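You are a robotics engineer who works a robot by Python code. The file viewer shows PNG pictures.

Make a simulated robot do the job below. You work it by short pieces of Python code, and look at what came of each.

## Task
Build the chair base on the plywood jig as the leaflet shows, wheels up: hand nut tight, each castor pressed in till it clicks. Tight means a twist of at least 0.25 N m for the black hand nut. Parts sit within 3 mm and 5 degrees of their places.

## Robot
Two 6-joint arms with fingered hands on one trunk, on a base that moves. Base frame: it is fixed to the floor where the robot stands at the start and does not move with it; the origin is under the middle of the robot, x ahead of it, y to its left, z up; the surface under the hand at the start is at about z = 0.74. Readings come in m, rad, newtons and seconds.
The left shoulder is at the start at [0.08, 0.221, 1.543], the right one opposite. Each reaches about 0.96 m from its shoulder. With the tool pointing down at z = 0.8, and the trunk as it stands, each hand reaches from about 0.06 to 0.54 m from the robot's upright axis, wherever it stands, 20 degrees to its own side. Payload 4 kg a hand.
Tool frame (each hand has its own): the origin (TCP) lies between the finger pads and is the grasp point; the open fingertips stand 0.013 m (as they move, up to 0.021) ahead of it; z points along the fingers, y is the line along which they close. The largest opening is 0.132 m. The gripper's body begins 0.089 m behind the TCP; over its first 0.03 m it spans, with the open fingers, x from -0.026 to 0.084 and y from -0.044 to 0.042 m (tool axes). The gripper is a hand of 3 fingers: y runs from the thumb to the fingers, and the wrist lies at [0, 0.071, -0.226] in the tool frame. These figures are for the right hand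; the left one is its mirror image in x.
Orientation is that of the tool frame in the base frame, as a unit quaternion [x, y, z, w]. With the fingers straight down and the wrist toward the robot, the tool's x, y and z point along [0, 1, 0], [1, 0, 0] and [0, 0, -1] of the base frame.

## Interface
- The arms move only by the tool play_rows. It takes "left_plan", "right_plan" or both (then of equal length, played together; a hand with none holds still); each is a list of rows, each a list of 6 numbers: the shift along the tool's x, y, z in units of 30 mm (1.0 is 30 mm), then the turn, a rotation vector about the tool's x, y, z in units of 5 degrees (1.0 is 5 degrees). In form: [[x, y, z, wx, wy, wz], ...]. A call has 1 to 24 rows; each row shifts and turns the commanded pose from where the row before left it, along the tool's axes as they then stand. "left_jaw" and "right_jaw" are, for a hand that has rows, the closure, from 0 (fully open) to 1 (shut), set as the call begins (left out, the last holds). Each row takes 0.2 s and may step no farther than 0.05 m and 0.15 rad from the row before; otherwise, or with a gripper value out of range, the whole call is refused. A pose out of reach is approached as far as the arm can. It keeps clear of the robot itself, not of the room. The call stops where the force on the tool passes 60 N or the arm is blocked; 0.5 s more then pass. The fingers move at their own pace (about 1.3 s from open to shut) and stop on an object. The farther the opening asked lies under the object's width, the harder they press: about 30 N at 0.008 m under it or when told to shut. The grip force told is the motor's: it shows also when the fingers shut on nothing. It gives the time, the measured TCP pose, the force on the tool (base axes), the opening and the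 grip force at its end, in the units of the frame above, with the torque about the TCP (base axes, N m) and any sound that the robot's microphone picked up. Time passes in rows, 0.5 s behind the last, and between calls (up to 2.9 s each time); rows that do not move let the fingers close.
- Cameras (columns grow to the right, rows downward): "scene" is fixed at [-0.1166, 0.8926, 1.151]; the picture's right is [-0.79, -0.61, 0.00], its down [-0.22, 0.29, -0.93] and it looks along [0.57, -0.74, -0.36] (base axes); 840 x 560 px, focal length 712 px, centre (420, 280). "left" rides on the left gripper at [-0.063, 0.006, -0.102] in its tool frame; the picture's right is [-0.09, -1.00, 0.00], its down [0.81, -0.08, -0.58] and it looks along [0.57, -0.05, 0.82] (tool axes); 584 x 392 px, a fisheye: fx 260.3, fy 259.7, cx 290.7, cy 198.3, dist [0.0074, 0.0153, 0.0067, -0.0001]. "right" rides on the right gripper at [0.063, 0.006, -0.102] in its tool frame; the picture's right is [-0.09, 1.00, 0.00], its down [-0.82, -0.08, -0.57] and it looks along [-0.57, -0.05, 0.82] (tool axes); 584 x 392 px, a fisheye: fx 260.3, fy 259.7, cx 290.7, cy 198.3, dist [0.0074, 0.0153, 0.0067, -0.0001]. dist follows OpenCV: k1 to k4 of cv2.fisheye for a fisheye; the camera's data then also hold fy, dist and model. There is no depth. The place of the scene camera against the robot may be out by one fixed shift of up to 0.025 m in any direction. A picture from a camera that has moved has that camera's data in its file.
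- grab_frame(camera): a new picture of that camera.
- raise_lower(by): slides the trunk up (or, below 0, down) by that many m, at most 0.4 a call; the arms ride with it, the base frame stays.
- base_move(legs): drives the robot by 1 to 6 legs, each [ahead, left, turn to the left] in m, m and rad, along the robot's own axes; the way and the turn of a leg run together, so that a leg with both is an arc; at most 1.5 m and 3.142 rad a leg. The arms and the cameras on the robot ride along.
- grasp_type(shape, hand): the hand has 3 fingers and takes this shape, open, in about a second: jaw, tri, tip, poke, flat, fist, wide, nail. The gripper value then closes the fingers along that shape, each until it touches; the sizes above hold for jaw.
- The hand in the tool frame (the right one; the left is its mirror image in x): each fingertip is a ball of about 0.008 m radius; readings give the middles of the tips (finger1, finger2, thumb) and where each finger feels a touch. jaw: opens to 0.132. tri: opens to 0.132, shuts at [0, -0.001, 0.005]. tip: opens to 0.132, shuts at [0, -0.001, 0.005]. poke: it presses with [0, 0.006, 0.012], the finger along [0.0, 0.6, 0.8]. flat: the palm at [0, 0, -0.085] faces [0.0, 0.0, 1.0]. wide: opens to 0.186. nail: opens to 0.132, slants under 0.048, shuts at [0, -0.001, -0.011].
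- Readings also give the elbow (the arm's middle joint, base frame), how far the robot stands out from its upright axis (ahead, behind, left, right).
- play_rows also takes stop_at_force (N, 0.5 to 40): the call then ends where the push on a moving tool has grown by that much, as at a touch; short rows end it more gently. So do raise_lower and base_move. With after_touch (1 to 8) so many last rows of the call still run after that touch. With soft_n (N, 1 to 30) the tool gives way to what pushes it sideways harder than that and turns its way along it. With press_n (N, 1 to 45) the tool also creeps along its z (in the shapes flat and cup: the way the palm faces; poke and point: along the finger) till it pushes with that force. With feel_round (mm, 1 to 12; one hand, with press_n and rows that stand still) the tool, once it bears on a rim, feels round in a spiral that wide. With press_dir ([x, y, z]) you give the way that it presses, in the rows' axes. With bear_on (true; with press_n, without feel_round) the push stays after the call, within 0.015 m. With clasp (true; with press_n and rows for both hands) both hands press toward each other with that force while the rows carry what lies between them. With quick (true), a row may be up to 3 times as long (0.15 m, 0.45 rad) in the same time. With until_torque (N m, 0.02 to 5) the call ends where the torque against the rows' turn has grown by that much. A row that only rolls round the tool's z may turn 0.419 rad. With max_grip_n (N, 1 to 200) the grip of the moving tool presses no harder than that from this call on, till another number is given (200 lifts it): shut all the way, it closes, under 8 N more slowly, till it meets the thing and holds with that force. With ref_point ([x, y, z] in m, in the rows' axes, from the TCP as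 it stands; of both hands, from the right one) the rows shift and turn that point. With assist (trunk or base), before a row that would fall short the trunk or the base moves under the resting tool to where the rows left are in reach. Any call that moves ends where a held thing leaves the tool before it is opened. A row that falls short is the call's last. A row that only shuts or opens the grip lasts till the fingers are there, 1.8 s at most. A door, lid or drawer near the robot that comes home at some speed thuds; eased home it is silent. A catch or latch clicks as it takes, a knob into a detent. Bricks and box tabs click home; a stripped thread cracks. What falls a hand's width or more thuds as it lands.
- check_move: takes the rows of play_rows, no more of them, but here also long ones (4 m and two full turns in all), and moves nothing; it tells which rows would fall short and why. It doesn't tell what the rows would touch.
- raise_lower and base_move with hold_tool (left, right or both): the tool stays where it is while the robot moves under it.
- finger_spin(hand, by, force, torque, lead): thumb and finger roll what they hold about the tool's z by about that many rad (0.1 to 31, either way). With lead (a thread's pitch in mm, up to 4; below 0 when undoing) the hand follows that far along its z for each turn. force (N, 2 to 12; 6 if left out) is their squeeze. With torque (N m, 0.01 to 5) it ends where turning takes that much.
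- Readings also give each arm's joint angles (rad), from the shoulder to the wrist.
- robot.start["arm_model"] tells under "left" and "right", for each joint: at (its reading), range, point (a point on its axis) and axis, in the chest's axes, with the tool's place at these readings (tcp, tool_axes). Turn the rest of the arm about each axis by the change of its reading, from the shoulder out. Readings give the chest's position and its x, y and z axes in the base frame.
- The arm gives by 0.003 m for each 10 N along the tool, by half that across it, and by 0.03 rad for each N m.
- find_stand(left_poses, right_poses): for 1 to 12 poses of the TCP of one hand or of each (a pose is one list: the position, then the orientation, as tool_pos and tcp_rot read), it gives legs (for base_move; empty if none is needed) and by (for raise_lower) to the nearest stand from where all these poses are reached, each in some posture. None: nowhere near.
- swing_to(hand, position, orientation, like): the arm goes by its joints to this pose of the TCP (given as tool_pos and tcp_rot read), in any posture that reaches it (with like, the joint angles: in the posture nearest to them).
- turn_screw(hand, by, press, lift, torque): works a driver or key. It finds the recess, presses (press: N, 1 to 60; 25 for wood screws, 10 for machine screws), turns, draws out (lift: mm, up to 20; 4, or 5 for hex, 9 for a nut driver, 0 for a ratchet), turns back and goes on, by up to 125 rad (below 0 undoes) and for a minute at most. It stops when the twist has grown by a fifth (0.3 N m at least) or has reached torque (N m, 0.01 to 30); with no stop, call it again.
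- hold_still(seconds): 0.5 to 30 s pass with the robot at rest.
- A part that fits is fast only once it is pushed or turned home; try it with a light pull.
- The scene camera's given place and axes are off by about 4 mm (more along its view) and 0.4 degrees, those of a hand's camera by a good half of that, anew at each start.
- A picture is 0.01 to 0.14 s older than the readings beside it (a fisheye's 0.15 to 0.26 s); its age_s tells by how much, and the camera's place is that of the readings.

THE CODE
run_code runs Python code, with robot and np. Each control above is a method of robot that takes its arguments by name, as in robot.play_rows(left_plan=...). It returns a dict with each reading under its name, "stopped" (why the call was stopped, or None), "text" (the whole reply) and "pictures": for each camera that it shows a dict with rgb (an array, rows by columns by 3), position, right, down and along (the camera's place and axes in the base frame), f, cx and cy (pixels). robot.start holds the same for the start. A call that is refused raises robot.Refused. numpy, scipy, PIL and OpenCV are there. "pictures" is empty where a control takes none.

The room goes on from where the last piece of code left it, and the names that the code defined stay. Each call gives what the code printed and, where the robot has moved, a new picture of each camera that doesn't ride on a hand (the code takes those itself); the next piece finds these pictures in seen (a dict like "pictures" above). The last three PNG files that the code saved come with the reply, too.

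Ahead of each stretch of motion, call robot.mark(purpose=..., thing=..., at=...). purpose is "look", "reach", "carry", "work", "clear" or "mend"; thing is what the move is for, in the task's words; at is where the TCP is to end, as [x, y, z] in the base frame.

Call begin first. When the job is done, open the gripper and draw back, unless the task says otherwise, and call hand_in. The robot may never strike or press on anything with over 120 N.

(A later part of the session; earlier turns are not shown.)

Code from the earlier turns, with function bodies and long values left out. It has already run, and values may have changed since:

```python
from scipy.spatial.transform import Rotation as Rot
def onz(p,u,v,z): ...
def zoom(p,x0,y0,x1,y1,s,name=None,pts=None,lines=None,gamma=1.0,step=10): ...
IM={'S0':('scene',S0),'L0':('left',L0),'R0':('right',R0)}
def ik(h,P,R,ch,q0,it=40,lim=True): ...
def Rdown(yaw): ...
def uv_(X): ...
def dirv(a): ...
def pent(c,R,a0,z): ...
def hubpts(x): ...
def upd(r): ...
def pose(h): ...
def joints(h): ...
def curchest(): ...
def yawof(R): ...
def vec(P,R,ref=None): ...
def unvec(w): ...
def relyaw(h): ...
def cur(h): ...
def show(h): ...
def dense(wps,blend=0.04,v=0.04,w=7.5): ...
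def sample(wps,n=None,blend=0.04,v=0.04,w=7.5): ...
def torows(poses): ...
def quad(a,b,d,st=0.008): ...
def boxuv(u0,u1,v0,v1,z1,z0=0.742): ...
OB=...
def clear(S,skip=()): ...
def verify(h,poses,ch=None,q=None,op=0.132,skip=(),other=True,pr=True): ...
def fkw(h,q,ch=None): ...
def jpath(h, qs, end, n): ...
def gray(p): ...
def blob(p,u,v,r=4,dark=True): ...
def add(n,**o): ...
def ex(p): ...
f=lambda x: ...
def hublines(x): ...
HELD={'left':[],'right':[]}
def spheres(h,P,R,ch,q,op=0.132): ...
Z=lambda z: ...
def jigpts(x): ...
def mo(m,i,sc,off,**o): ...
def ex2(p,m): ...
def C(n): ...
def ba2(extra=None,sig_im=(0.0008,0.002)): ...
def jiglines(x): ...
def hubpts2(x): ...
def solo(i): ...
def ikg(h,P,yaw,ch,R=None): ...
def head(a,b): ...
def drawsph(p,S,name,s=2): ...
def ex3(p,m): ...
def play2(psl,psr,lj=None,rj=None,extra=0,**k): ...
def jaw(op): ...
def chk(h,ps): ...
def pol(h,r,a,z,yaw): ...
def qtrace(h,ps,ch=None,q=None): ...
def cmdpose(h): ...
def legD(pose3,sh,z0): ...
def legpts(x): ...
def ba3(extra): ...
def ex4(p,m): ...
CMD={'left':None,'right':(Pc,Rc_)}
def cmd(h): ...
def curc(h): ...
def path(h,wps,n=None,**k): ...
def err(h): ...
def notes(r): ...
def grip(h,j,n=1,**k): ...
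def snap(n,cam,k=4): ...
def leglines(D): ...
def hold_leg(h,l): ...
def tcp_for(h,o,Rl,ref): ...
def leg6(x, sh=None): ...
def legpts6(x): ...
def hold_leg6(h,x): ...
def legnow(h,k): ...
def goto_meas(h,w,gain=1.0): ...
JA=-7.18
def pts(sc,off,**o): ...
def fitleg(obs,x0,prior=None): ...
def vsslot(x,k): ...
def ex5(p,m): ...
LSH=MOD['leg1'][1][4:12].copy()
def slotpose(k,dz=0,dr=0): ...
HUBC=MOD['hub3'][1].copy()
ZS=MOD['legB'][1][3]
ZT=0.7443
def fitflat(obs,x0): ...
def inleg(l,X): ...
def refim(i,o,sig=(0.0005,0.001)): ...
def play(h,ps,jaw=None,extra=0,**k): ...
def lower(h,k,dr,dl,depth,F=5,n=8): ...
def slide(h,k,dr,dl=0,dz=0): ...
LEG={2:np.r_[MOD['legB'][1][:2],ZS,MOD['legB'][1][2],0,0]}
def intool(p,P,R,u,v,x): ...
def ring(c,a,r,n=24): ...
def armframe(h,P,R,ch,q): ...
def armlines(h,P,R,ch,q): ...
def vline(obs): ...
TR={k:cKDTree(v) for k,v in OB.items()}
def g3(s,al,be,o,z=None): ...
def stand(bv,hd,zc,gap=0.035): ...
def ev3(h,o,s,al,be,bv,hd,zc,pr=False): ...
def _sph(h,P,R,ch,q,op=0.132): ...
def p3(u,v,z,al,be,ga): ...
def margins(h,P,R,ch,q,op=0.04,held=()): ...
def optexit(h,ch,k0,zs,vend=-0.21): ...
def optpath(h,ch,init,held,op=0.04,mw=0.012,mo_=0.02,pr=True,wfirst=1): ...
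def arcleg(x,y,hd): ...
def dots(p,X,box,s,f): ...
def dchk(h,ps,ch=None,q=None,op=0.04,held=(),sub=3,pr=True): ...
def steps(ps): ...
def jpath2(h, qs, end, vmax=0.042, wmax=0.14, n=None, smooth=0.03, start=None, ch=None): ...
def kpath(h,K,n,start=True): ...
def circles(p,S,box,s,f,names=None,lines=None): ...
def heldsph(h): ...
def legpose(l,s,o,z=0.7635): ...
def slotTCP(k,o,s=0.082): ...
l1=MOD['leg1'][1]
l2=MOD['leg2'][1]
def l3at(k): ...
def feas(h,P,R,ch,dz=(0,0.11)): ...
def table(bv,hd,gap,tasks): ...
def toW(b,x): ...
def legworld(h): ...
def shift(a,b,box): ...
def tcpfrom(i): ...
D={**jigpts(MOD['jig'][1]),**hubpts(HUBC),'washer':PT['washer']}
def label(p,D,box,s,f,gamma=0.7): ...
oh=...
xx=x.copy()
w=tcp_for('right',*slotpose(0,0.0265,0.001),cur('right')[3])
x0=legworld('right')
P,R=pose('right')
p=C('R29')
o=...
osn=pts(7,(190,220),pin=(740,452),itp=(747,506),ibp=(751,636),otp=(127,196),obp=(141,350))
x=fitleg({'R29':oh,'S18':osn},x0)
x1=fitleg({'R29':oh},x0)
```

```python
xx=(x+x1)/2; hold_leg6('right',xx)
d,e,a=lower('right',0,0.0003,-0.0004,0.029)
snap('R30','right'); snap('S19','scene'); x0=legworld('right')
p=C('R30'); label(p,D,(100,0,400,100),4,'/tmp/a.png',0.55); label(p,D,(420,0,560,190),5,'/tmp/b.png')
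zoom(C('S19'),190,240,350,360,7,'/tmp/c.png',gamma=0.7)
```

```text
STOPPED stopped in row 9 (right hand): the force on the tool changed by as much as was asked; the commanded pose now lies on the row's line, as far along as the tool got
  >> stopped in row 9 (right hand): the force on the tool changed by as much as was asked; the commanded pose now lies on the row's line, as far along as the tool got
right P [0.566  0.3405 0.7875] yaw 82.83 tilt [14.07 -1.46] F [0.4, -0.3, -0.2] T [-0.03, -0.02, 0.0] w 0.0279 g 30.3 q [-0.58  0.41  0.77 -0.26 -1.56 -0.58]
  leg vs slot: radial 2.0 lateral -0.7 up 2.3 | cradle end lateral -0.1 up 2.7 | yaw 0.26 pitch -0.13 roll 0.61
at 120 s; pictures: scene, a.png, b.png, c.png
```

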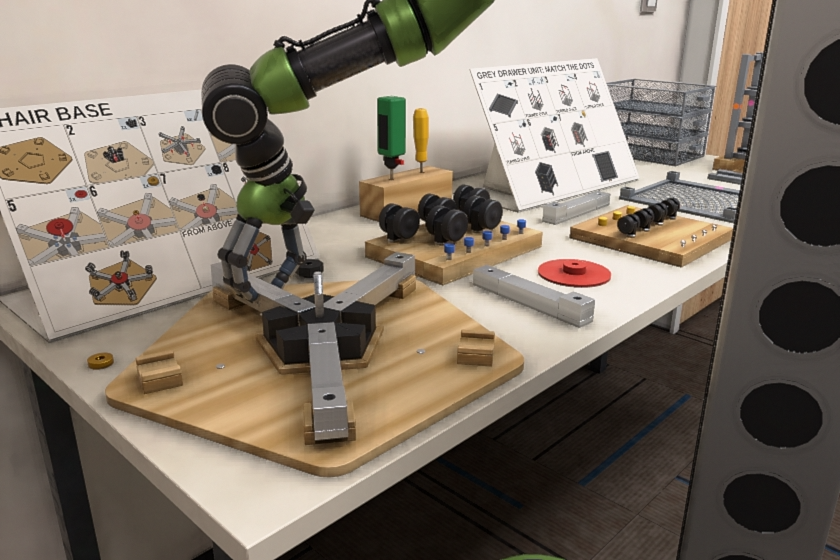

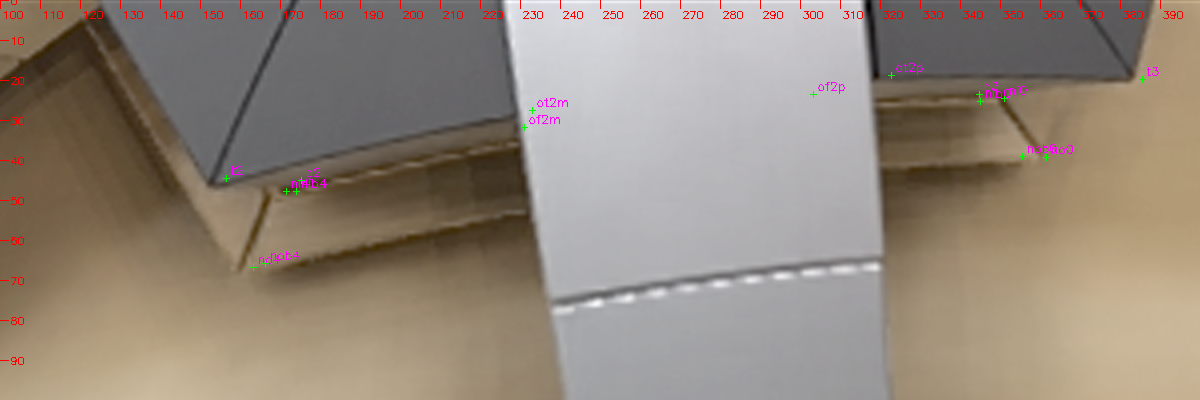

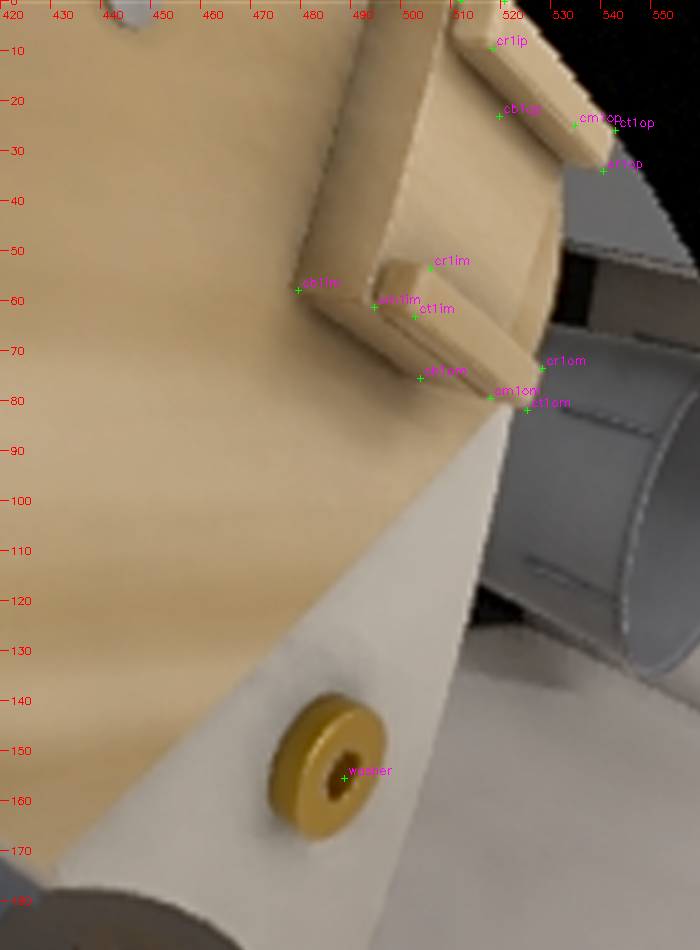

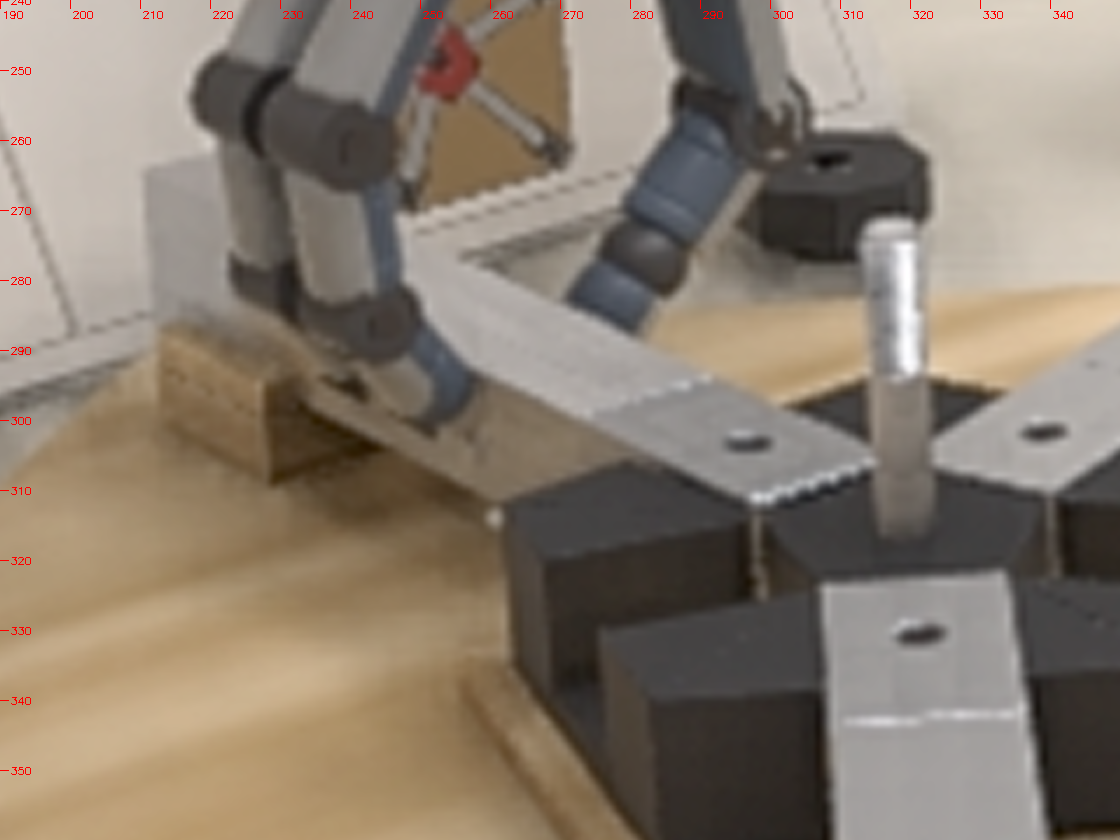

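```python
o={**pts(4,(100,0),t2=(211,186),no4=(238,272),t3=(1134,81),no0=(1040,156)),**pts(5,(420,0),washer=(343,776),cb1im=(297,291))}
refim('R30',o,sig=(0.002,0.003))
oh2={**oh,**pts(4,(100,0),sem=(551,304),sep=(881,258))}
osn=pts(7,(190,240),pin=(747,442),itp=(752,501),otp=(144,171))
x=fitleg({'R30':oh2,'S19':osn},x0); vsslot(x,0)
x1=fitleg({'R30':oh2},x0); vsslot(x1,0)
X=onz(C('S19'),*osn['pin'],ZS+0.0245); print('scene pin hole',slotpose(0)[1].T@(X-slotpose(0)[0])*1000)
for k,uv in((2,(921,635)),(4,(1044,432))):
    X=onz(C('S19'),190+uv[0]/7,240+uv[1]/7,ZS+0.0245); print(k,slotpose(k)[1].T@(X-slotpose(k)[0])*1000)
```

```text
R30 [ 1.  -1.   0.6 -2.3  0.   1.2] [-0.4 -0.2  0.8  0.2  0.1 -0.3 -0.1  0.4 -0.1  0.5 -0.2 -0.3]
leg [ 0.4843  0.3505  0.7708 -6.8972  0.7961  0.3177] res [ 0.2  0.2  2.  -0.2 -0.2 -0.4 -1.   0.6 -0.1  1.4  0.2 -0.2 -0.4 -0.5 -1.   1.   0.8  0.5  2.5  1.1  1.3  0.3 -2.1  3.1]
  radial 0.8 lateral -0.5 up 0.4 yaw 0.28 roll,pitch [0.8  0.32]
leg [ 0.4847  0.3505  0.7691 -6.89    0.646  -0.2547] res [ 0.4  0.1 -0.2 -0.1  0.1 -0.6 -0.7 -0.1 -0.1  0.6  0.6  0.1  0.  -0.4 -0.8  0.6  0.8 -0.1]
  radial 1.2 lateral -0.5 up -1.3 yaw 0.29 roll,pitch [ 0.65 -0.25]
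scene pin hole [ 3.2114 -1.3519 24.5   ]
2 [ 0.7887  0.5891 24.5   ]
4 [-0.4214 -0.0561 24.5   ]
at 120 s; pictures: none, as the robot has not moved
```

```python
print(HUBC)
xx=(x+x1)/2; hold_leg6('right',xx)
print((pose('right')[0]-cmd('right')[0])*1000)
slide('right',0,-0.0013,0.0002,-0.0003)
snap('R31','right'); snap('S20','scene'); x0=legworld('right')
p=C('R31'); label(p,D,(100,0,400,100),4,'/tmp/a.png',0.55); label(p,D,(420,0,560,190),5,'/tmp/b.png')
zoom(C('S20'),190,240,350,360,7,'/tmp/c.png',gamma=0.7)
```

```text
[  0.4408   0.3565 172.7803   0.0713   0.756    0.7934   0.0157   0.7692   0.0215   0.0431]
[ 1.0674 -0.1723  1.367 ]
right P [0.5639 0.3403 0.7868] yaw 82.83 tilt [14.07 -1.46] F [0.1, -1.4, -0.2] T [-0.07, 0.02, -0.03] w 0.0279 g 30.0 q [-0.58  0.41  0.78 -0.26 -1.56 -0.58]
  meas-cmd mm [ 0.2 -0.7  1. ] deg [ 0.03 -0.2   0.1 ]
  joint err mrad [ 0.8 -0.1  3.3 -1.6 -6.4 -2.5] last moves [-2. -2.  2.  1. -1.  2.]
  leg vs slot: radial -1.1 lateral -0.9 up -1.1 | cradle end lateral -0.2 up -1.2 | yaw 0.29 pitch 0.03 roll 0.72
at 121 s; pictures: scene, a.png, b.png, c.png
```

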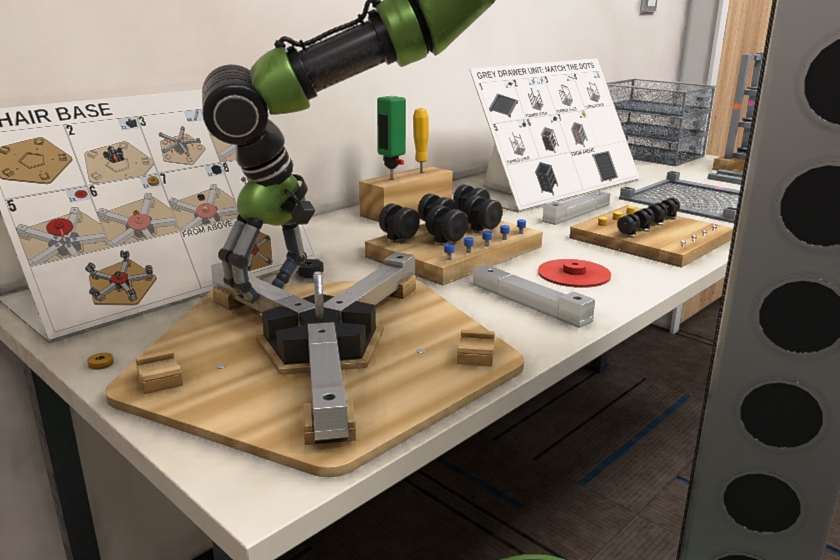

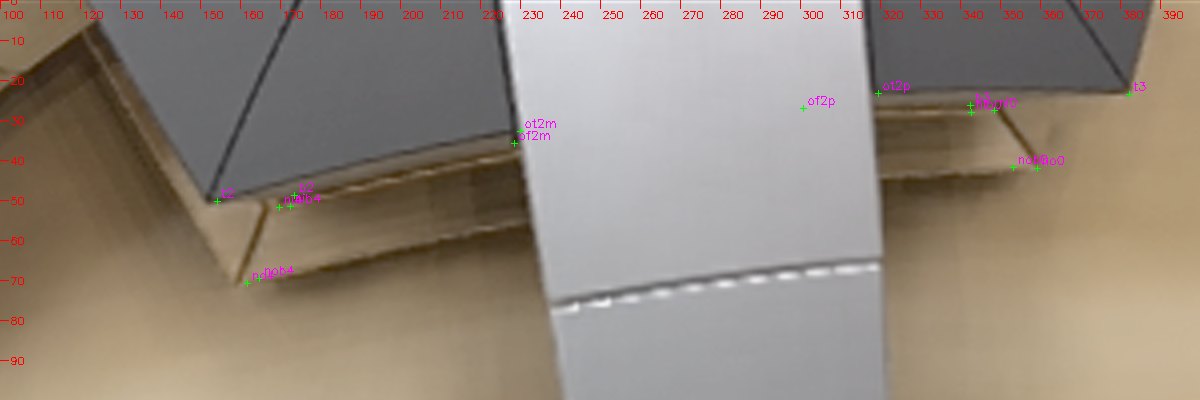

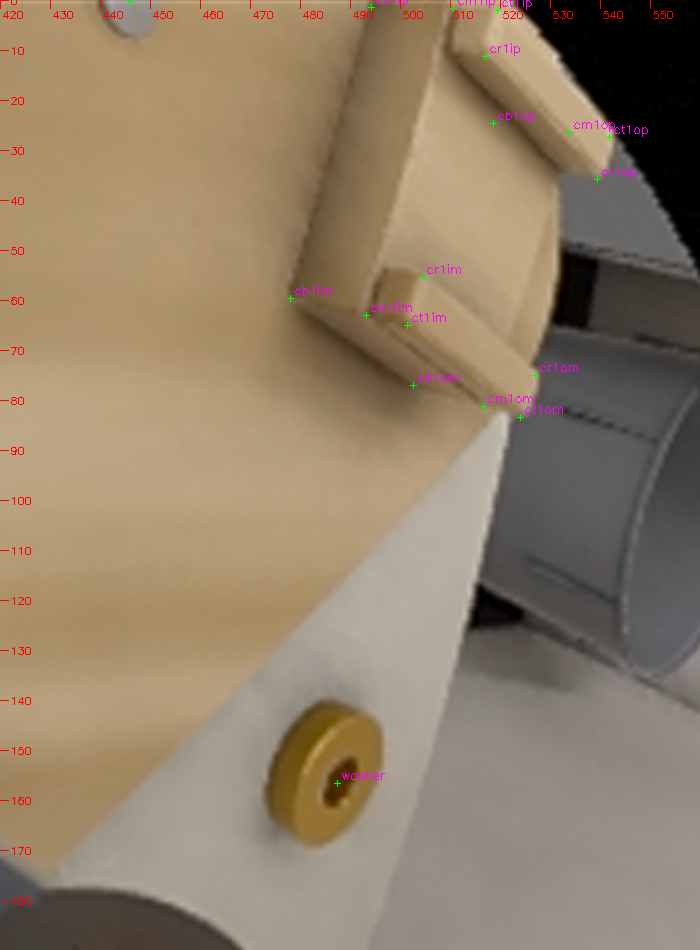

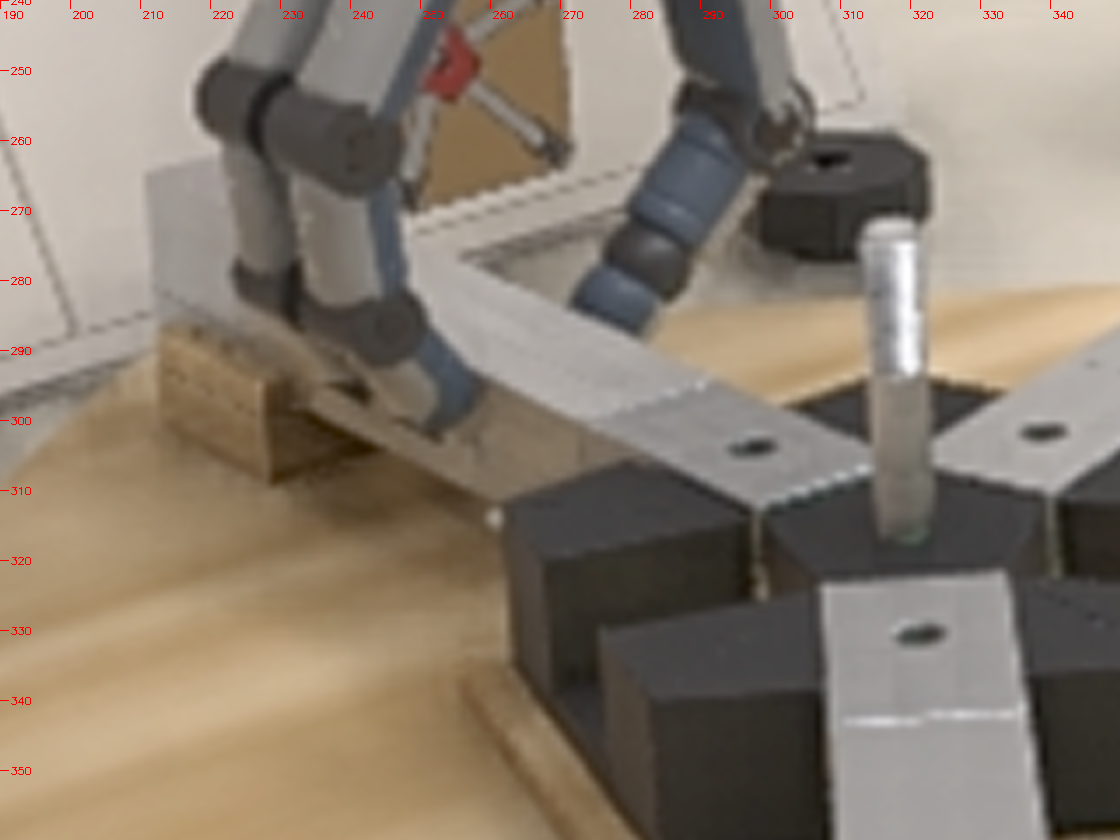

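```python
LEG[0]=xx.copy(); LEG[0][:2]+=-0.0012*dirv(JA)[:2]; LEG[0][2]=ZS
ch=curchest(); HELD['right']=[]
def boxpts(c,psi,x0,x1,w,z0,z1,d=0.005):
    X=np.array(np.meshgrid(np.arange(x0,x1+1e-6,d),np.linspace(-w,w,max(2,int(2*w/d)+1)),np.linspace(z0,z1,max(2,int((z1-z0)/d)+1)))).reshape(3,-1).T
    return np.r_[c[:2],0]+X@np.c_[dirv(psi),dirv(psi+90),Z(1)].T
from scipy.spatial import cKDTree
def setob(k,X): OB[k]=X; TR[k]=cKDTree(X)
def slotob(k): return np.r_[boxpts(HUBC,JA+72*k,0.0226,0.218,0.015,ZS,ZS+0.0245),boxpts(HUBC,JA+72*k,0.183,0.218,0.015,ZS+0.0245,ZS+0.0325)]
for k in(0,2,4): setob('leg%d'%k,slotob(k))
def armdist(pl,pr,ql,qr,opl=0.132,opr=0.132):
    best=(9,)
    for i,(a,b) in enumerate(zip(pl,pr)):
        ql,_=ik('left',*a,ch,ql); qr,_=ik('right',*b,ch,qr); A=spheres('left',*a,ch,ql,opl); B_=spheres('right',*b,ch,qr,opr)
        Dm=np.linalg.norm(np.array([s[0] for s in A])[:,None]-np.array([s[0] for s in B_])[None],axis=2)-np.array([s[1] for s in A])[:,None]-np.array([s[1] for s in B_])[None]
        j=np.unravel_index(Dm.argmin(),Dm.shape); best=min(best,(round(float(Dm.min()),3),A[j[0]][2],B_[j[1]][2],i))
    print('arms',best); return best[0]
Pc,Rc_=cmd('right'); cmd('left')
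P2,R2=legpose(l2,0.082,90); P1,R1=legpose(l1,0.082,90)
qa=ik('right',Pc+Z(0.045)-0.004*Rc_[:,1],Rc_,ch,joints('right'))[0]; qb=ik('right',Pc+Z(0.11)+[-0.01,-0.03,0],Rot.from_euler('z',-12,degrees=True).as_matrix()@Rc_,ch,qa)[0]
qe=ikg('right',P2+Z(0.085),yawof(R2),ch)[0]; qd=ikg('right',P2+Z(0.15)+[-0.01,0.07,0],yawof(R2)+35,ch)[0]
qm=np.array([0.2,0.15,1.55,0.1,-1.93,0.6])
print(qa.round(2),qb.round(2),qd.round(2),qe.round(2),fkw('right',qm)[0])
psr=jpath2('right',[qa,qb,qm,qd,qe],(P2+Z(0.085),R2),smooth=0.015); steps(psr); verify('right',psr,op=0.05,skip=('leg0',),other=False)
qL=ikg('left',P1+Z(0.075),yawof(R1),ch)[0]; print(qL.round(2))
qLm=np.array([-0.9,0.45,1.45,-0.35,-1.9,-0.7]); print(fkw('left',qLm)[0])
psl=jpath2('left',[qLm,qL],(P1+Z(0.075),R1),n=len(psr)-1); steps(psl); verify('left',psl,op=0.132,other=False)
armdist(psl,psr,joints('left'),joints('right'),opr=0.05)
for a,b in zip(psl,psr): print(a[0].round(3),vec(*a)[3:].round(0),'   ',b[0].round(3),vec(*b)[3:].round(0))
```

```text
[-0.57  0.34  1.02 -0.26 -1.72 -0.63] [-0.54  0.22  1.38 -0.21 -2.   -0.51] [ 1.36 -0.01  1.68  0.7  -1.68  1.6 ] [ 1.38  0.08  1.39  0.65 -1.15  1.94] [ 0.6907 -0.0137  0.925 ]
max step 0.041 m 0.136 rad
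right 38 rows; ikerr 0.0000 margin (0.02, 4, 4) dq 0.21 clear (0.023, 'green', 'finger', 19) other arm 9.000 qend [ 1.38  0.08  1.39  0.65 -1.15  1.94]
[-1.42  0.27  1.12 -0.4  -1.96 -0.63]
[0.6164 0.0736 1.0465]
max step 0.049 m 0.101 rad
left 38 rows; ikerr 0.0000 margin (0.04, 4, 38) dq 0.07 clear (0.029, 'wall', 'ftip', 19) other arm 9.000 qend [-1.42  0.27  1.12 -0.4  -1.96 -0.63]
arms (0.002, 'wrist', 'upper', 36)
[0.419 1.187 1.414] [ 18.  48. -24.]     [0.564 0.341 0.786] [83. 14. -2.]
[0.439 1.177 1.411] [ 16.  48. -26.]     [0.565 0.341 0.804] [83. 14. -1.]
[0.476 1.158 1.406] [ 13.  46. -29.]     [0.564 0.335 0.838] [81. 14. -2.]
[0.518 1.133 1.4  ] [ 10.  45. -32.]     [0.557 0.32  0.876] [75. 14. -3.]
[0.557 1.105 1.393] [  7.  43. -35.]     [0.562 0.308 0.896] [68. 14. -6.]
[0.595 1.075 1.385] [  3.  40. -38.]     [0.58  0.295 0.902] [ 61.  14. -10.]
[0.631 1.042 1.377] [  0.  38. -40.]     [0.599 0.277 0.906] [ 53.  14. -13.]
[0.665 1.007 1.368] [ -3.  35. -43.]     [0.617 0.257 0.909] [ 46.  12. -16.]
[0.696 0.97  1.358] [ -7.  32. -45.]     [0.634 0.234 0.912] [ 38.  10. -19.]
[0.724 0.931 1.348] [-10.  29. -47.]     [0.65  0.21  0.914] [ 30.   8. -21.]
[0.75  0.891 1.337] [-13.  25. -48.]     [0.663 0.183 0.916] [ 23.   5. -23.]
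[0.773 0.849 1.326] [-16.  22. -49.]     [0.674 0.156 0.918] [ 15.   2. -24.]
[0.793 0.805 1.314] [-20.  18. -50.]     [0.683 0.127 0.919] [  7.  -1. -25.]
[0.81  0.761 1.301] [-23.  15. -51.]     [0.69  0.098 0.921] [ -1.  -5. -25.]
[0.823 0.716 1.288] [-26.  11. -51.]     [0.694 0.068 0.922] [ -9.  -8. -25.]
[0.834 0.669 1.275] [-29.   8. -51.]     [0.695 0.038 0.923] [-17. -11. -24.]
[0.841 0.623 1.261] [-32.   4. -50.]     [0.694 0.009 0.923] [-24. -14. -22.]
[0.845 0.576 1.246] [-36.   1. -49.]     [ 0.69  -0.021  0.924] [-32. -16. -20.]
[0.846 0.529 1.232] [-39.  -2. -48.]     [ 0.684 -0.051  0.923] [-40. -17. -18.]
[0.843 0.482 1.216] [-42.  -5. -47.]     [ 0.674 -0.08   0.922] [-48. -19. -16.]
[0.836 0.436 1.201] [-45.  -8. -45.]     [ 0.662 -0.108  0.921] [-56. -19. -13.]
[0.827 0.39  1.185] [-49. -11. -44.]     [ 0.648 -0.135  0.92 ] [-64. -19. -11.]
[0.813 0.346 1.169] [-52. -13. -41.]     [ 0.632 -0.16   0.918] [-72. -18.  -9.]
[0.797 0.302 1.152] [-55. -16. -39.]     [ 0.614 -0.183  0.916] [-79. -17.  -7.]
[0.777 0.26  1.136] [-59. -18. -37.]     [ 0.596 -0.205  0.915] [-87. -16.  -5.]
[0.753 0.22  1.119] [-62. -19. -34.]     [ 0.576 -0.224  0.914] [-95. -14.  -3.]
[0.727 0.182 1.102] [-65. -21. -31.]     [ 0.556 -0.241  0.913] [-102.  -12.   -2.]
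[0.697 0.146 1.085] [-69. -22. -28.]     [ 0.537 -0.257  0.912] [-110.  -10.   -1.]
[0.665 0.113 1.068] [-72. -23. -25.]     [ 0.518 -0.27   0.912] [-117.   -8.   -1.]
[0.63  0.084 1.051] [-76. -23. -22.]     [ 0.499 -0.282  0.912] [-125.   -7.   -1.]
[0.592 0.059 1.031] [-80. -23. -19.]     [ 0.483 -0.291  0.912] [-132.   -5.   -1.]
[0.553 0.04  1.007] [-83. -22. -16.]     [ 0.468 -0.299  0.913] [-140.   -3.   -1.]
[0.513 0.028 0.981] [-86. -20. -12.]     [ 0.457 -0.305  0.913] [-148.   -1.   -0.]
[0.473 0.024 0.952] [-89. -17.  -9.]     [ 0.453 -0.312  0.91 ] [-155.    0.    0.]
[0.434 0.025 0.923] [-92. -14.  -6.]     [ 0.455 -0.325  0.899] [-163.    1.    0.]
[0.394 0.033 0.895] [-95. -10.  -4.]     [ 0.459 -0.342  0.883] [-171.    1.    0.]
[0.356 0.047 0.867] [-98.  -5.  -2.]     [ 0.461 -0.359  0.867] [-179.    1.    0.]
[0.328 0.061 0.847] [-101.   -2.   -0.]     [ 0.463 -0.372  0.854] [176.   0.   0.]
[0.315 0.068 0.838] [-102.    0.   -0.]     [ 0.463 -0.378  0.848] [173.   0.  -0.]
at 121 s; pictures: scene
```

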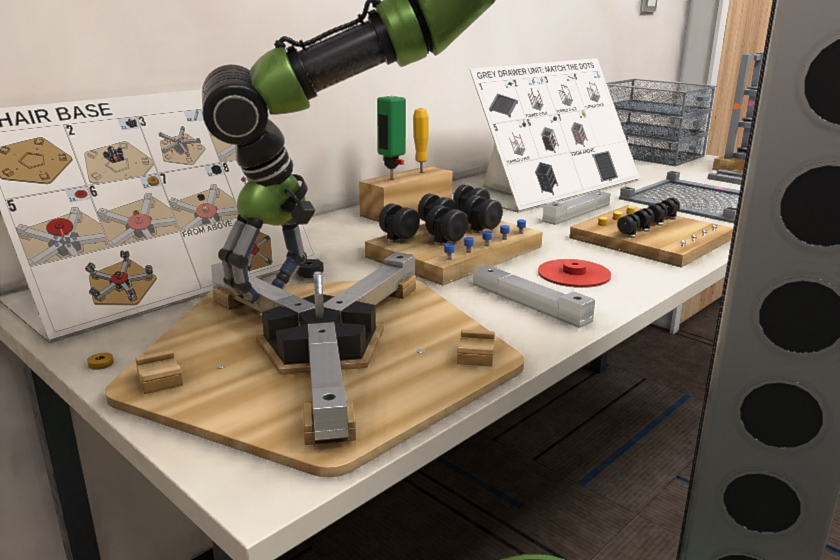

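```python
def shoulder(h,ch): return ch[0]+ch[1]@np.array([0.075,0.221*(1 if h=='left' else -1),0])
def tq(h,P,yaw,ch=None,lim=-1.92,R0=None):
    # least lean toward the shoulder that keeps the wrist pitch inside its range
    ch=curchest() if ch is None else ch; P=np.array(P,float); d=P-shoulder(h,ch); d[2]=0; d/=np.linalg.norm(d); ax=np.cross(d,Z(1)); R0=Rdown(yaw) if R0 is None else R0
    q,e,rel=ikg(h,P,yaw,ch,R0); t=0; R=R0
    while q[4]<lim and t<60:
        t+=1; R=Rot.from_rotvec(np.radians(t)*ax).as_matrix()@R0; q,e=ik(h,P,R,ch,q,lim=False)
    return q,R,t,e
P2,R2=legpose(l2,0.082,-90)
for P,y in[(P2,yawof(R2)),(P2+Z(0.05),yawof(R2)),(P2+Z(0.08),yawof(R2)),((0.50,-0.25,0.89),5),((0.56,-0.05,0.905),35),((0.57,0.17,0.895),62)]:
    q,R,t,e=tq('right',P,y); print(np.round(P,3),q.round(2),t,e)
qa=ik('right',Pc+Z(0.04)+0.001*Rc_[:,1],Rc_,ch,joints('right'))[0]
qs=[qa]+[tq('right',P,y)[0] for P,y in[((0.57,0.24,0.885),70),((0.565,-0.02,0.91),38),((0.50,-0.25,0.885),6)]]
qe,Re,t,e=tq('right',P2+Z(0.055),yawof(R2))
psr=jpath2('right',qs+[qe],(P2+Z(0.055),Re),smooth=0.015,vmax=0.044); steps(psr); verify('right',psr,op=0.05,skip=('leg0',))
for b in psr: print(b[0].round(3),vec(*b)[3:].round(0))
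```

```text
[ 0.463 -0.378  0.764] [ 1.14  0.65  0.21 -0.48 -1.42 -0.57] 0 0.0010093229785865573
[ 0.463 -0.378  0.814] [ 1.14  0.4   0.83 -0.48 -1.75 -0.74] 0 7.373222021963098e-06
[ 0.463 -0.378  0.843] [ 1.14  0.36  1.   -0.49 -1.86 -0.8 ] 0 2.77197354786189e-06
[ 0.5  -0.25  0.89] [ 0.83 -0.06  1.68 -0.48 -1.91 -0.71] 15 1.2094105678486768e-07
[ 0.56  -0.05   0.905] [ 0.22 -0.18  1.84 -0.45 -1.92 -0.62] 19 1.2599333320931015e-07
[0.57  0.17  0.895] [-0.35 -0.06  1.7  -0.37 -1.91 -0.51] 20 1.242302364041524e-07
max step 0.042 m 0.112 rad
right 21 rows; ikerr 0.0000 margin (0.09, 4, 5) dq 0.22 clear (0.022, 'kit', 'thumb', 21) other arm 0.309 qend [ 1.14  0.39  0.86 -0.48 -1.77 -0.75]
[0.564 0.341 0.786] [83. 14. -2.]
[0.565 0.343 0.805] [83. 14. -1.]
[0.567 0.335 0.838] [81. 14. -3.]
[0.57  0.3   0.861] [77. 13. -8.]
[0.571 0.261 0.877] [ 72.  11. -12.]
[0.573 0.22  0.887] [ 68.  10. -15.]
[0.577 0.179 0.893] [ 64.   9. -17.]
[0.579 0.137 0.898] [ 59.   7. -19.]
[0.578 0.095 0.902] [ 54.   5. -20.]
[0.574 0.053 0.905] [ 48.   3. -21.]
[0.57  0.012 0.908] [ 42.   1. -21.]
[ 0.565 -0.03   0.909] [ 36.  -2. -21.]
[ 0.56  -0.072  0.907] [ 31.  -4. -20.]
[ 0.552 -0.113  0.904] [ 25.  -6. -18.]
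[ 0.54  -0.153  0.9  ] [ 20.  -8. -16.]
[ 0.526 -0.192  0.895] [ 14.  -9. -13.]
[ 0.509 -0.231  0.889] [  9.  -9. -11.]
[ 0.493 -0.268  0.879] [ 3. -9. -8.]
[ 0.481 -0.305  0.862] [-1. -7. -6.]
[ 0.47  -0.34   0.842] [-5. -5. -3.]
[ 0.464 -0.366  0.826] [-7. -2. -1.]
[ 0.463 -0.378  0.818] [-7. -0. -0.]
at 121 s; pictures: none, as the robot has not moved
```

```python
for dz in(-0.06,-0.07,-0.08,-0.09,-0.1):
    c2=(ch[0]+Z(dz),ch[1]); print(dz,'L2',ikg('right',P2,yawof(R2),c2)[0].round(2),'s1',[ikg('right',slotTCP(1,-90)[0]+Z(d),-25.2,c2)[0].round(2) for d in(0,0.1)])
c2=(ch[0]+Z(-0.08),ch[1]); q=ikg('right',P2,yawof(R2),c2)[0]
for op in(0.041,0.05): print(clear(spheres('right',P2,R2,c2,q,op)))
qe,Re,t,e=tq('right',P2+Z(0.098),yawof(R2),lim=-1.95); print(qe,t)
qs=[qa]+[tq('right',P,y)[0] for P,y in[((0.57,0.24,0.885),70),((0.565,-0.02,0.91),38),((0.50,-0.25,0.893),6)]]
psr=jpath2('right',qs+[qe],(P2+Z(0.098),Re),smooth=0.015,vmax=0.044); steps(psr); verify('right',psr,op=0.05,skip=('leg0',))
print(clear(spheres('right',*psr[1],ch,joints('right'),0.046),skip=[k for k in TR if k!='leg0']))
```

```text
-0.06 L2 [ 1.14  0.38  0.89 -0.48 -1.79 -0.76] s1 [array([-0.7 ,  0.59,  0.63,  0.69, -1.43,  1.2 ]), array([-0.7 ,  0.48,  1.13,  0.69, -1.73,  1.44])]
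-0.07 L2 [ 1.14  0.37  0.95 -0.49 -1.83 -0.78] s1 [array([-0.7 ,  0.57,  0.71,  0.69, -1.47,  1.23]), array([-0.7 ,  0.48,  1.16,  0.7 , -1.75,  1.46])]
-0.08 L2 [ 1.14  0.36  1.   -0.49 -1.86 -0.8 ] s1 [array([-0.7 ,  0.55,  0.77,  0.68, -1.51,  1.26]), array([-0.7 ,  0.48,  1.19,  0.7 , -1.77,  1.48])]
-0.09 L2 [ 1.14  0.35  1.05 -0.5  -1.89 -0.82] s1 [array([-0.7 ,  0.53,  0.83,  0.68, -1.54,  1.28]), array([-0.7 ,  0.48,  1.22,  0.7 , -1.8 ,  1.49])]
-0.1 L2 [ 1.14  0.34  1.09 -0.5  -1.92 -0.83] s1 [array([-0.7 ,  0.52,  0.88,  0.68, -1.57,  1.31]), array([-0.7 ,  0.48,  1.25,  0.71, -1.82,  1.51])]
(0.003, 'kit', 'thumb')
(0.001, 'kit', 'thumb')
[ 1.1359  0.3381  1.0814 -0.5008 -1.9146 -0.8308] 0
max step 0.044 m 0.117 rad
right 20 rows; ikerr 0.0000 margin (0.09, 4, 5) dq 0.23 clear (0.033, 'castors', 'thumb', 8) other arm 0.309 qend [ 1.14  0.34  1.08 -0.5  -1.91 -0.83]
(0.002, 'leg0', 'thumb')
at 121 s; pictures: none, as the robot has not moved
```

```python
robot.mark(purpose='clear',thing='leg',at=[float(x) for x in (Pc+Z(0.05)).round(3)])
r=grip('right',jaw(0.046))
robot.mark(purpose='reach',thing='leg',at=[float(x) for x in P2.round(3)])
r=play('right',psr,extra=1)
snap('R32','right'); snap('S21','scene')
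zoom(C('R32'),0,0,584,392,2,'/tmp/c.png',lines=leglines(legD(l2[:3],LSH,ZT)),gamma=0.8)
dots(C('R32'),np.array(OB['kit'])[::3],(0,0,584,392),2,'/tmp/b.png')
zoom(C('S21'),190,240,350,360,7,'/tmp/a.png',gamma=0.7,lines=leglines(leg6(np.r_[slotpose(0)[0],JA,0,0])))
```

```text
right P [0.5645 0.3406 0.7861] yaw 82.83 tilt [14.07 -1.46] F [-0.3, -0.2, 0.6] T [0.01, 0.02, 0.01] w 0.046 g 0.1 q [-0.58  0.41  0.77 -0.26 -1.55 -0.58]
  tips [[0.0116, 0.0312, 0.0046], [-0.0121, 0.0296, 0.0054], [0.0003, -0.0325, 0.0038]] touch None
right P [ 0.4641 -0.3786  0.8625] yaw -7.38 tilt [-0.08  0.09] F [0.2, -0.5, 0.1] T [0.02, -0.02, 0.0] w 0.0456 g 0.1 q [ 1.14  0.33  1.09 -0.5  -1.92 -0.83]
  meas-cmd mm [ 1.1 -0.1  1. ] deg [-0.25 -0.08  0.09]
  joint err mrad [-2.1  2.4 -0.8  0.8 -4.5  5.4] last moves [ 189.  308. -475.   -5.   -6.  -68.]
at 127 s; pictures: scene, c.png, b.png, a.png
```

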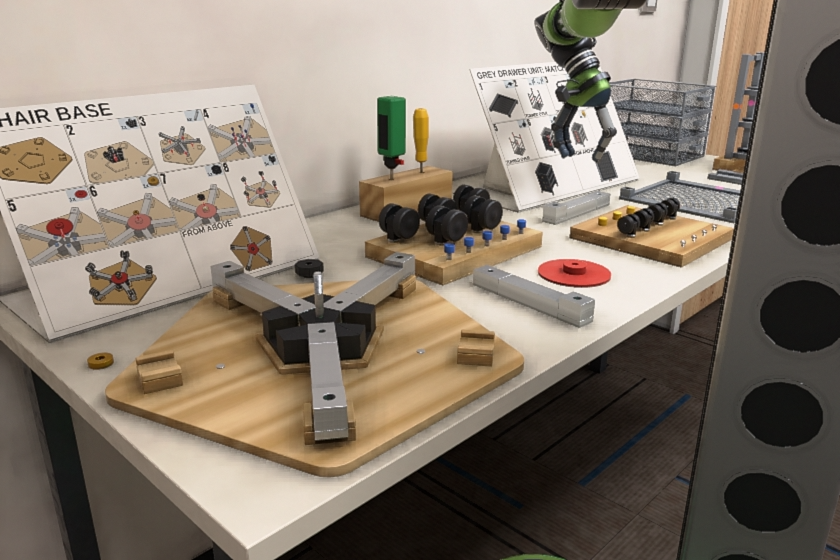

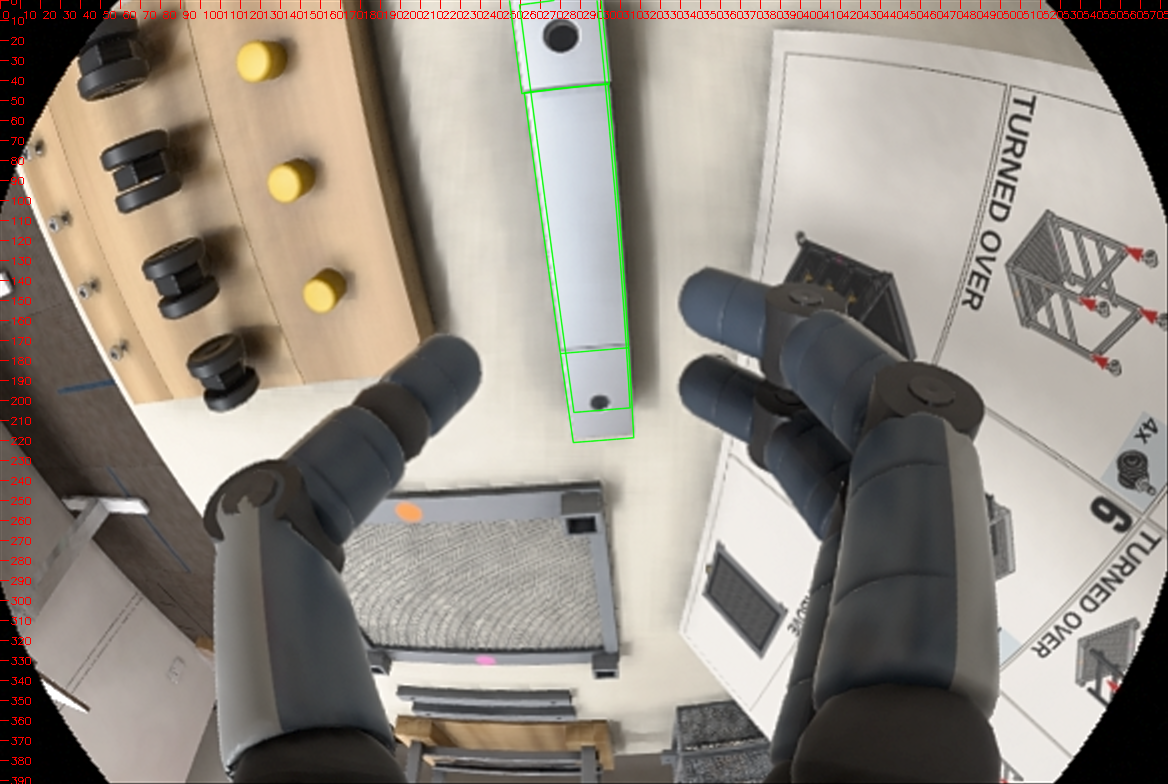

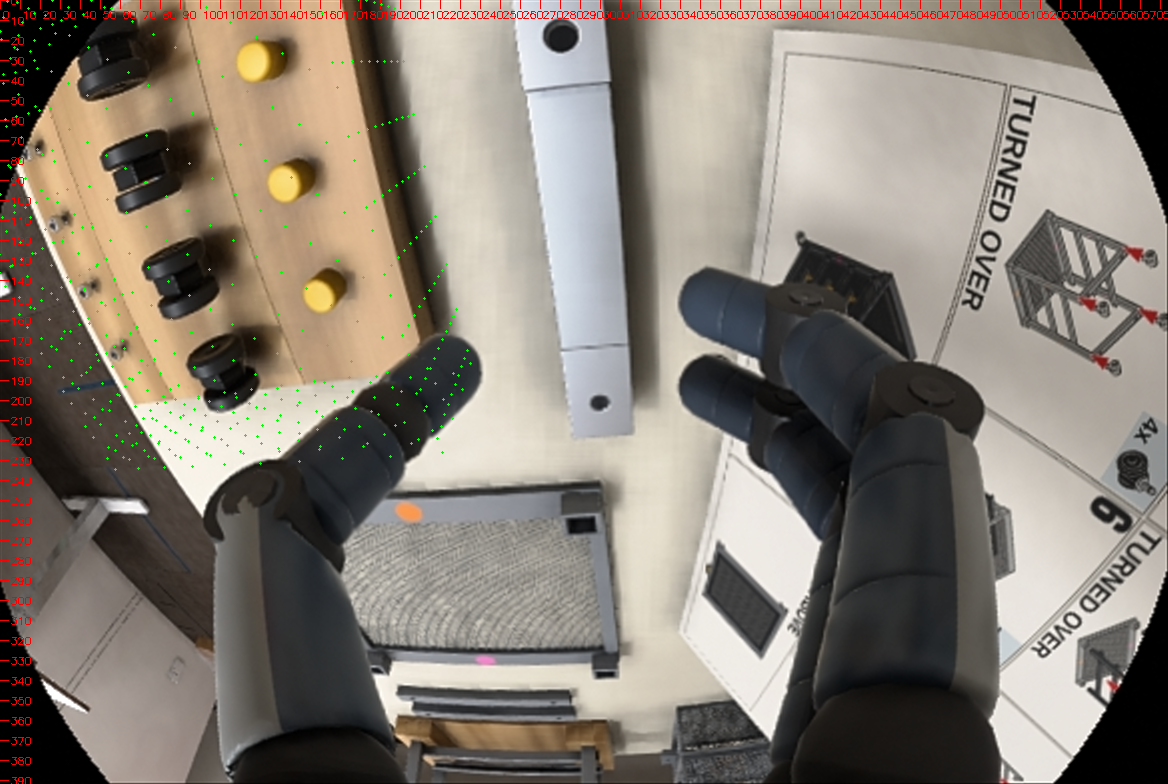

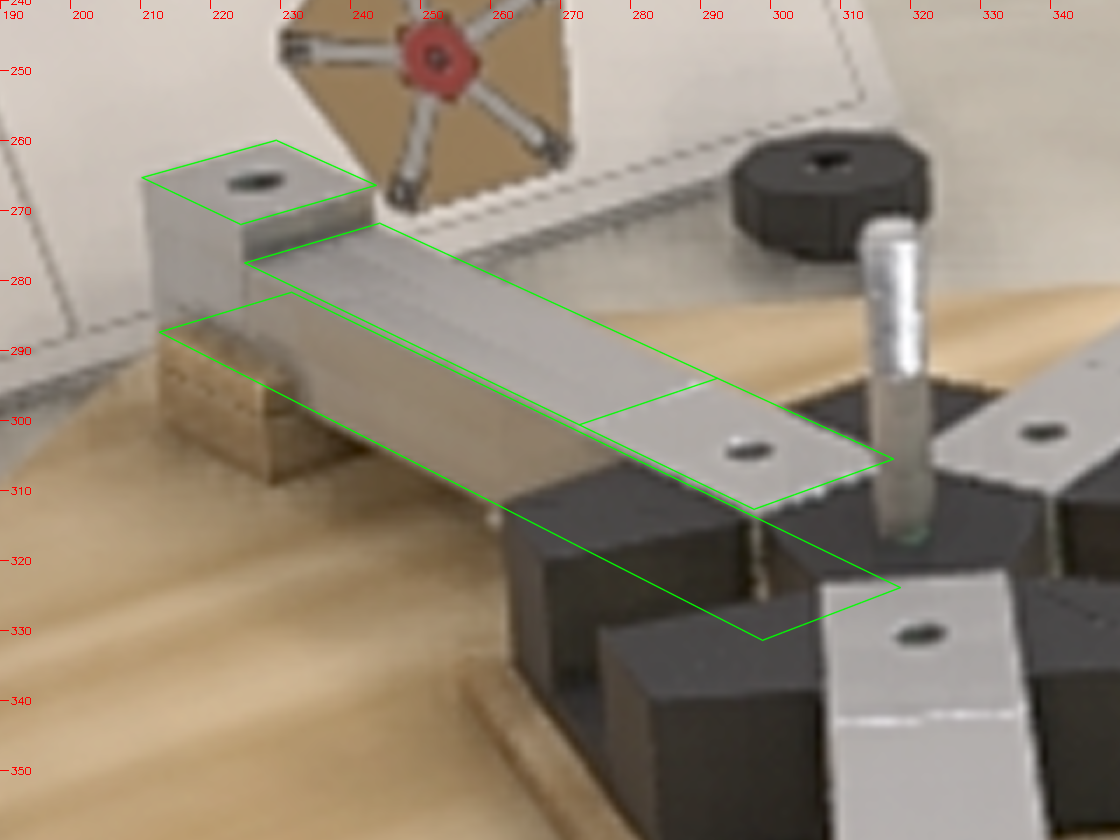

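```python
p=C('R32'); o={'pin':blob(p,299.5,201,6),'soc':blob(p,280.5,18,12)}; print(o)
l2m=fitflat({'R32':o},l2[:3]); print(l2[:3])
l2u=(l2m[:3]+np.array(l2[:3]))/2
r=upd(robot.raise_lower(by=-0.07)); CMD.update(left=None,right=None); print(r['stopped'],r['chest position']); show('right')
P2,R2=legpose(l2u,0.082,-90)
w=vec(P2,R2,cur('right')[3]); print(w,curc('right'))
ps=path('right',[w],n=4); verify('right',ps,op=0.046,skip=('kit',))
r=play('right',ps,extra=1)
if np.linalg.norm(r['right_force'])<4:
    r=grip('right',0.9)
snap('R33','right')
zoom(C('R33'),0,0,584,392,2,'/tmp/c.png',lines=leglines(legD(l2u[:3],LSH,ZT)),gamma=0.8)
```

```text
{'pin': (np.float64(299.59), np.float64(201.11)), 'soc': (np.float64(280.15), np.float64(17.64))}
flat leg [ 0.4529 -0.4588 82.661 ] [ 0.1  1.1 -0.  -0.5]
[ 0.4528 -0.4599 82.8663]
None [0.104, 0.1979, 1.4496]
right P [ 0.463  -0.3779  0.791 ] yaw -7.38 tilt [-0.08  0.09] F [0.4, -0.3, -0.9] T [-0.01, 0.03, 0.04] w 0.0456 g 0.1 q [ 1.14  0.34  1.08 -0.5  -1.91 -0.83]
[ 0.4632 -0.378   0.7635 -7.2364  0.      0.    ] [ 0.4628 -0.3781  0.7917 -7.1377  0.      0.    ]
right 4 rows; ikerr 0.0000 margin (0.11, 4, 1) dq 0.05 clear (0.034, 'leaf2', 'finger', 4) other arm 0.327 qend [ 1.13  0.37  0.94 -0.48 -1.82 -0.77]
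right P [ 0.4629 -0.3788  0.7638] yaw -7.38 tilt [-0.08  0.09] F [0.1, -0.6, 0.0] T [-0.01, 0.0, -0.03] w 0.0456 g 0.0 q [ 1.14  0.37  0.94 -0.49 -1.82 -0.78]
  meas-cmd mm [-0.3 -0.8  0.3] deg [-0.14 -0.08  0.09]
  joint err mrad [ 0.8  1.9 -2.3 -1.  -0.6  2.2] last moves [  -0.   29. -116.   13.   76.   45.]
right P [ 0.4628 -0.3789  0.7635] yaw -7.38 tilt [-0.08  0.09] F [-1.2, 0.8, 0.8] T [0.0, 0.01, -0.01] w 0.0255 g 30.2 q [ 1.14  0.37  0.94 -0.49 -1.82 -0.78]
  tips [[0.0115, 0.0206, 0.0047], [-0.0123, 0.0209, 0.0044], [-0.0007, -0.0187, 0.0032]] touch [[0.0121, 0.0157, 0.0045], [-0.011, 0.0157, 0.0051], [0.0002, -0.0141, 0.0028]]
at 132 s; pictures: scene, c.png
```

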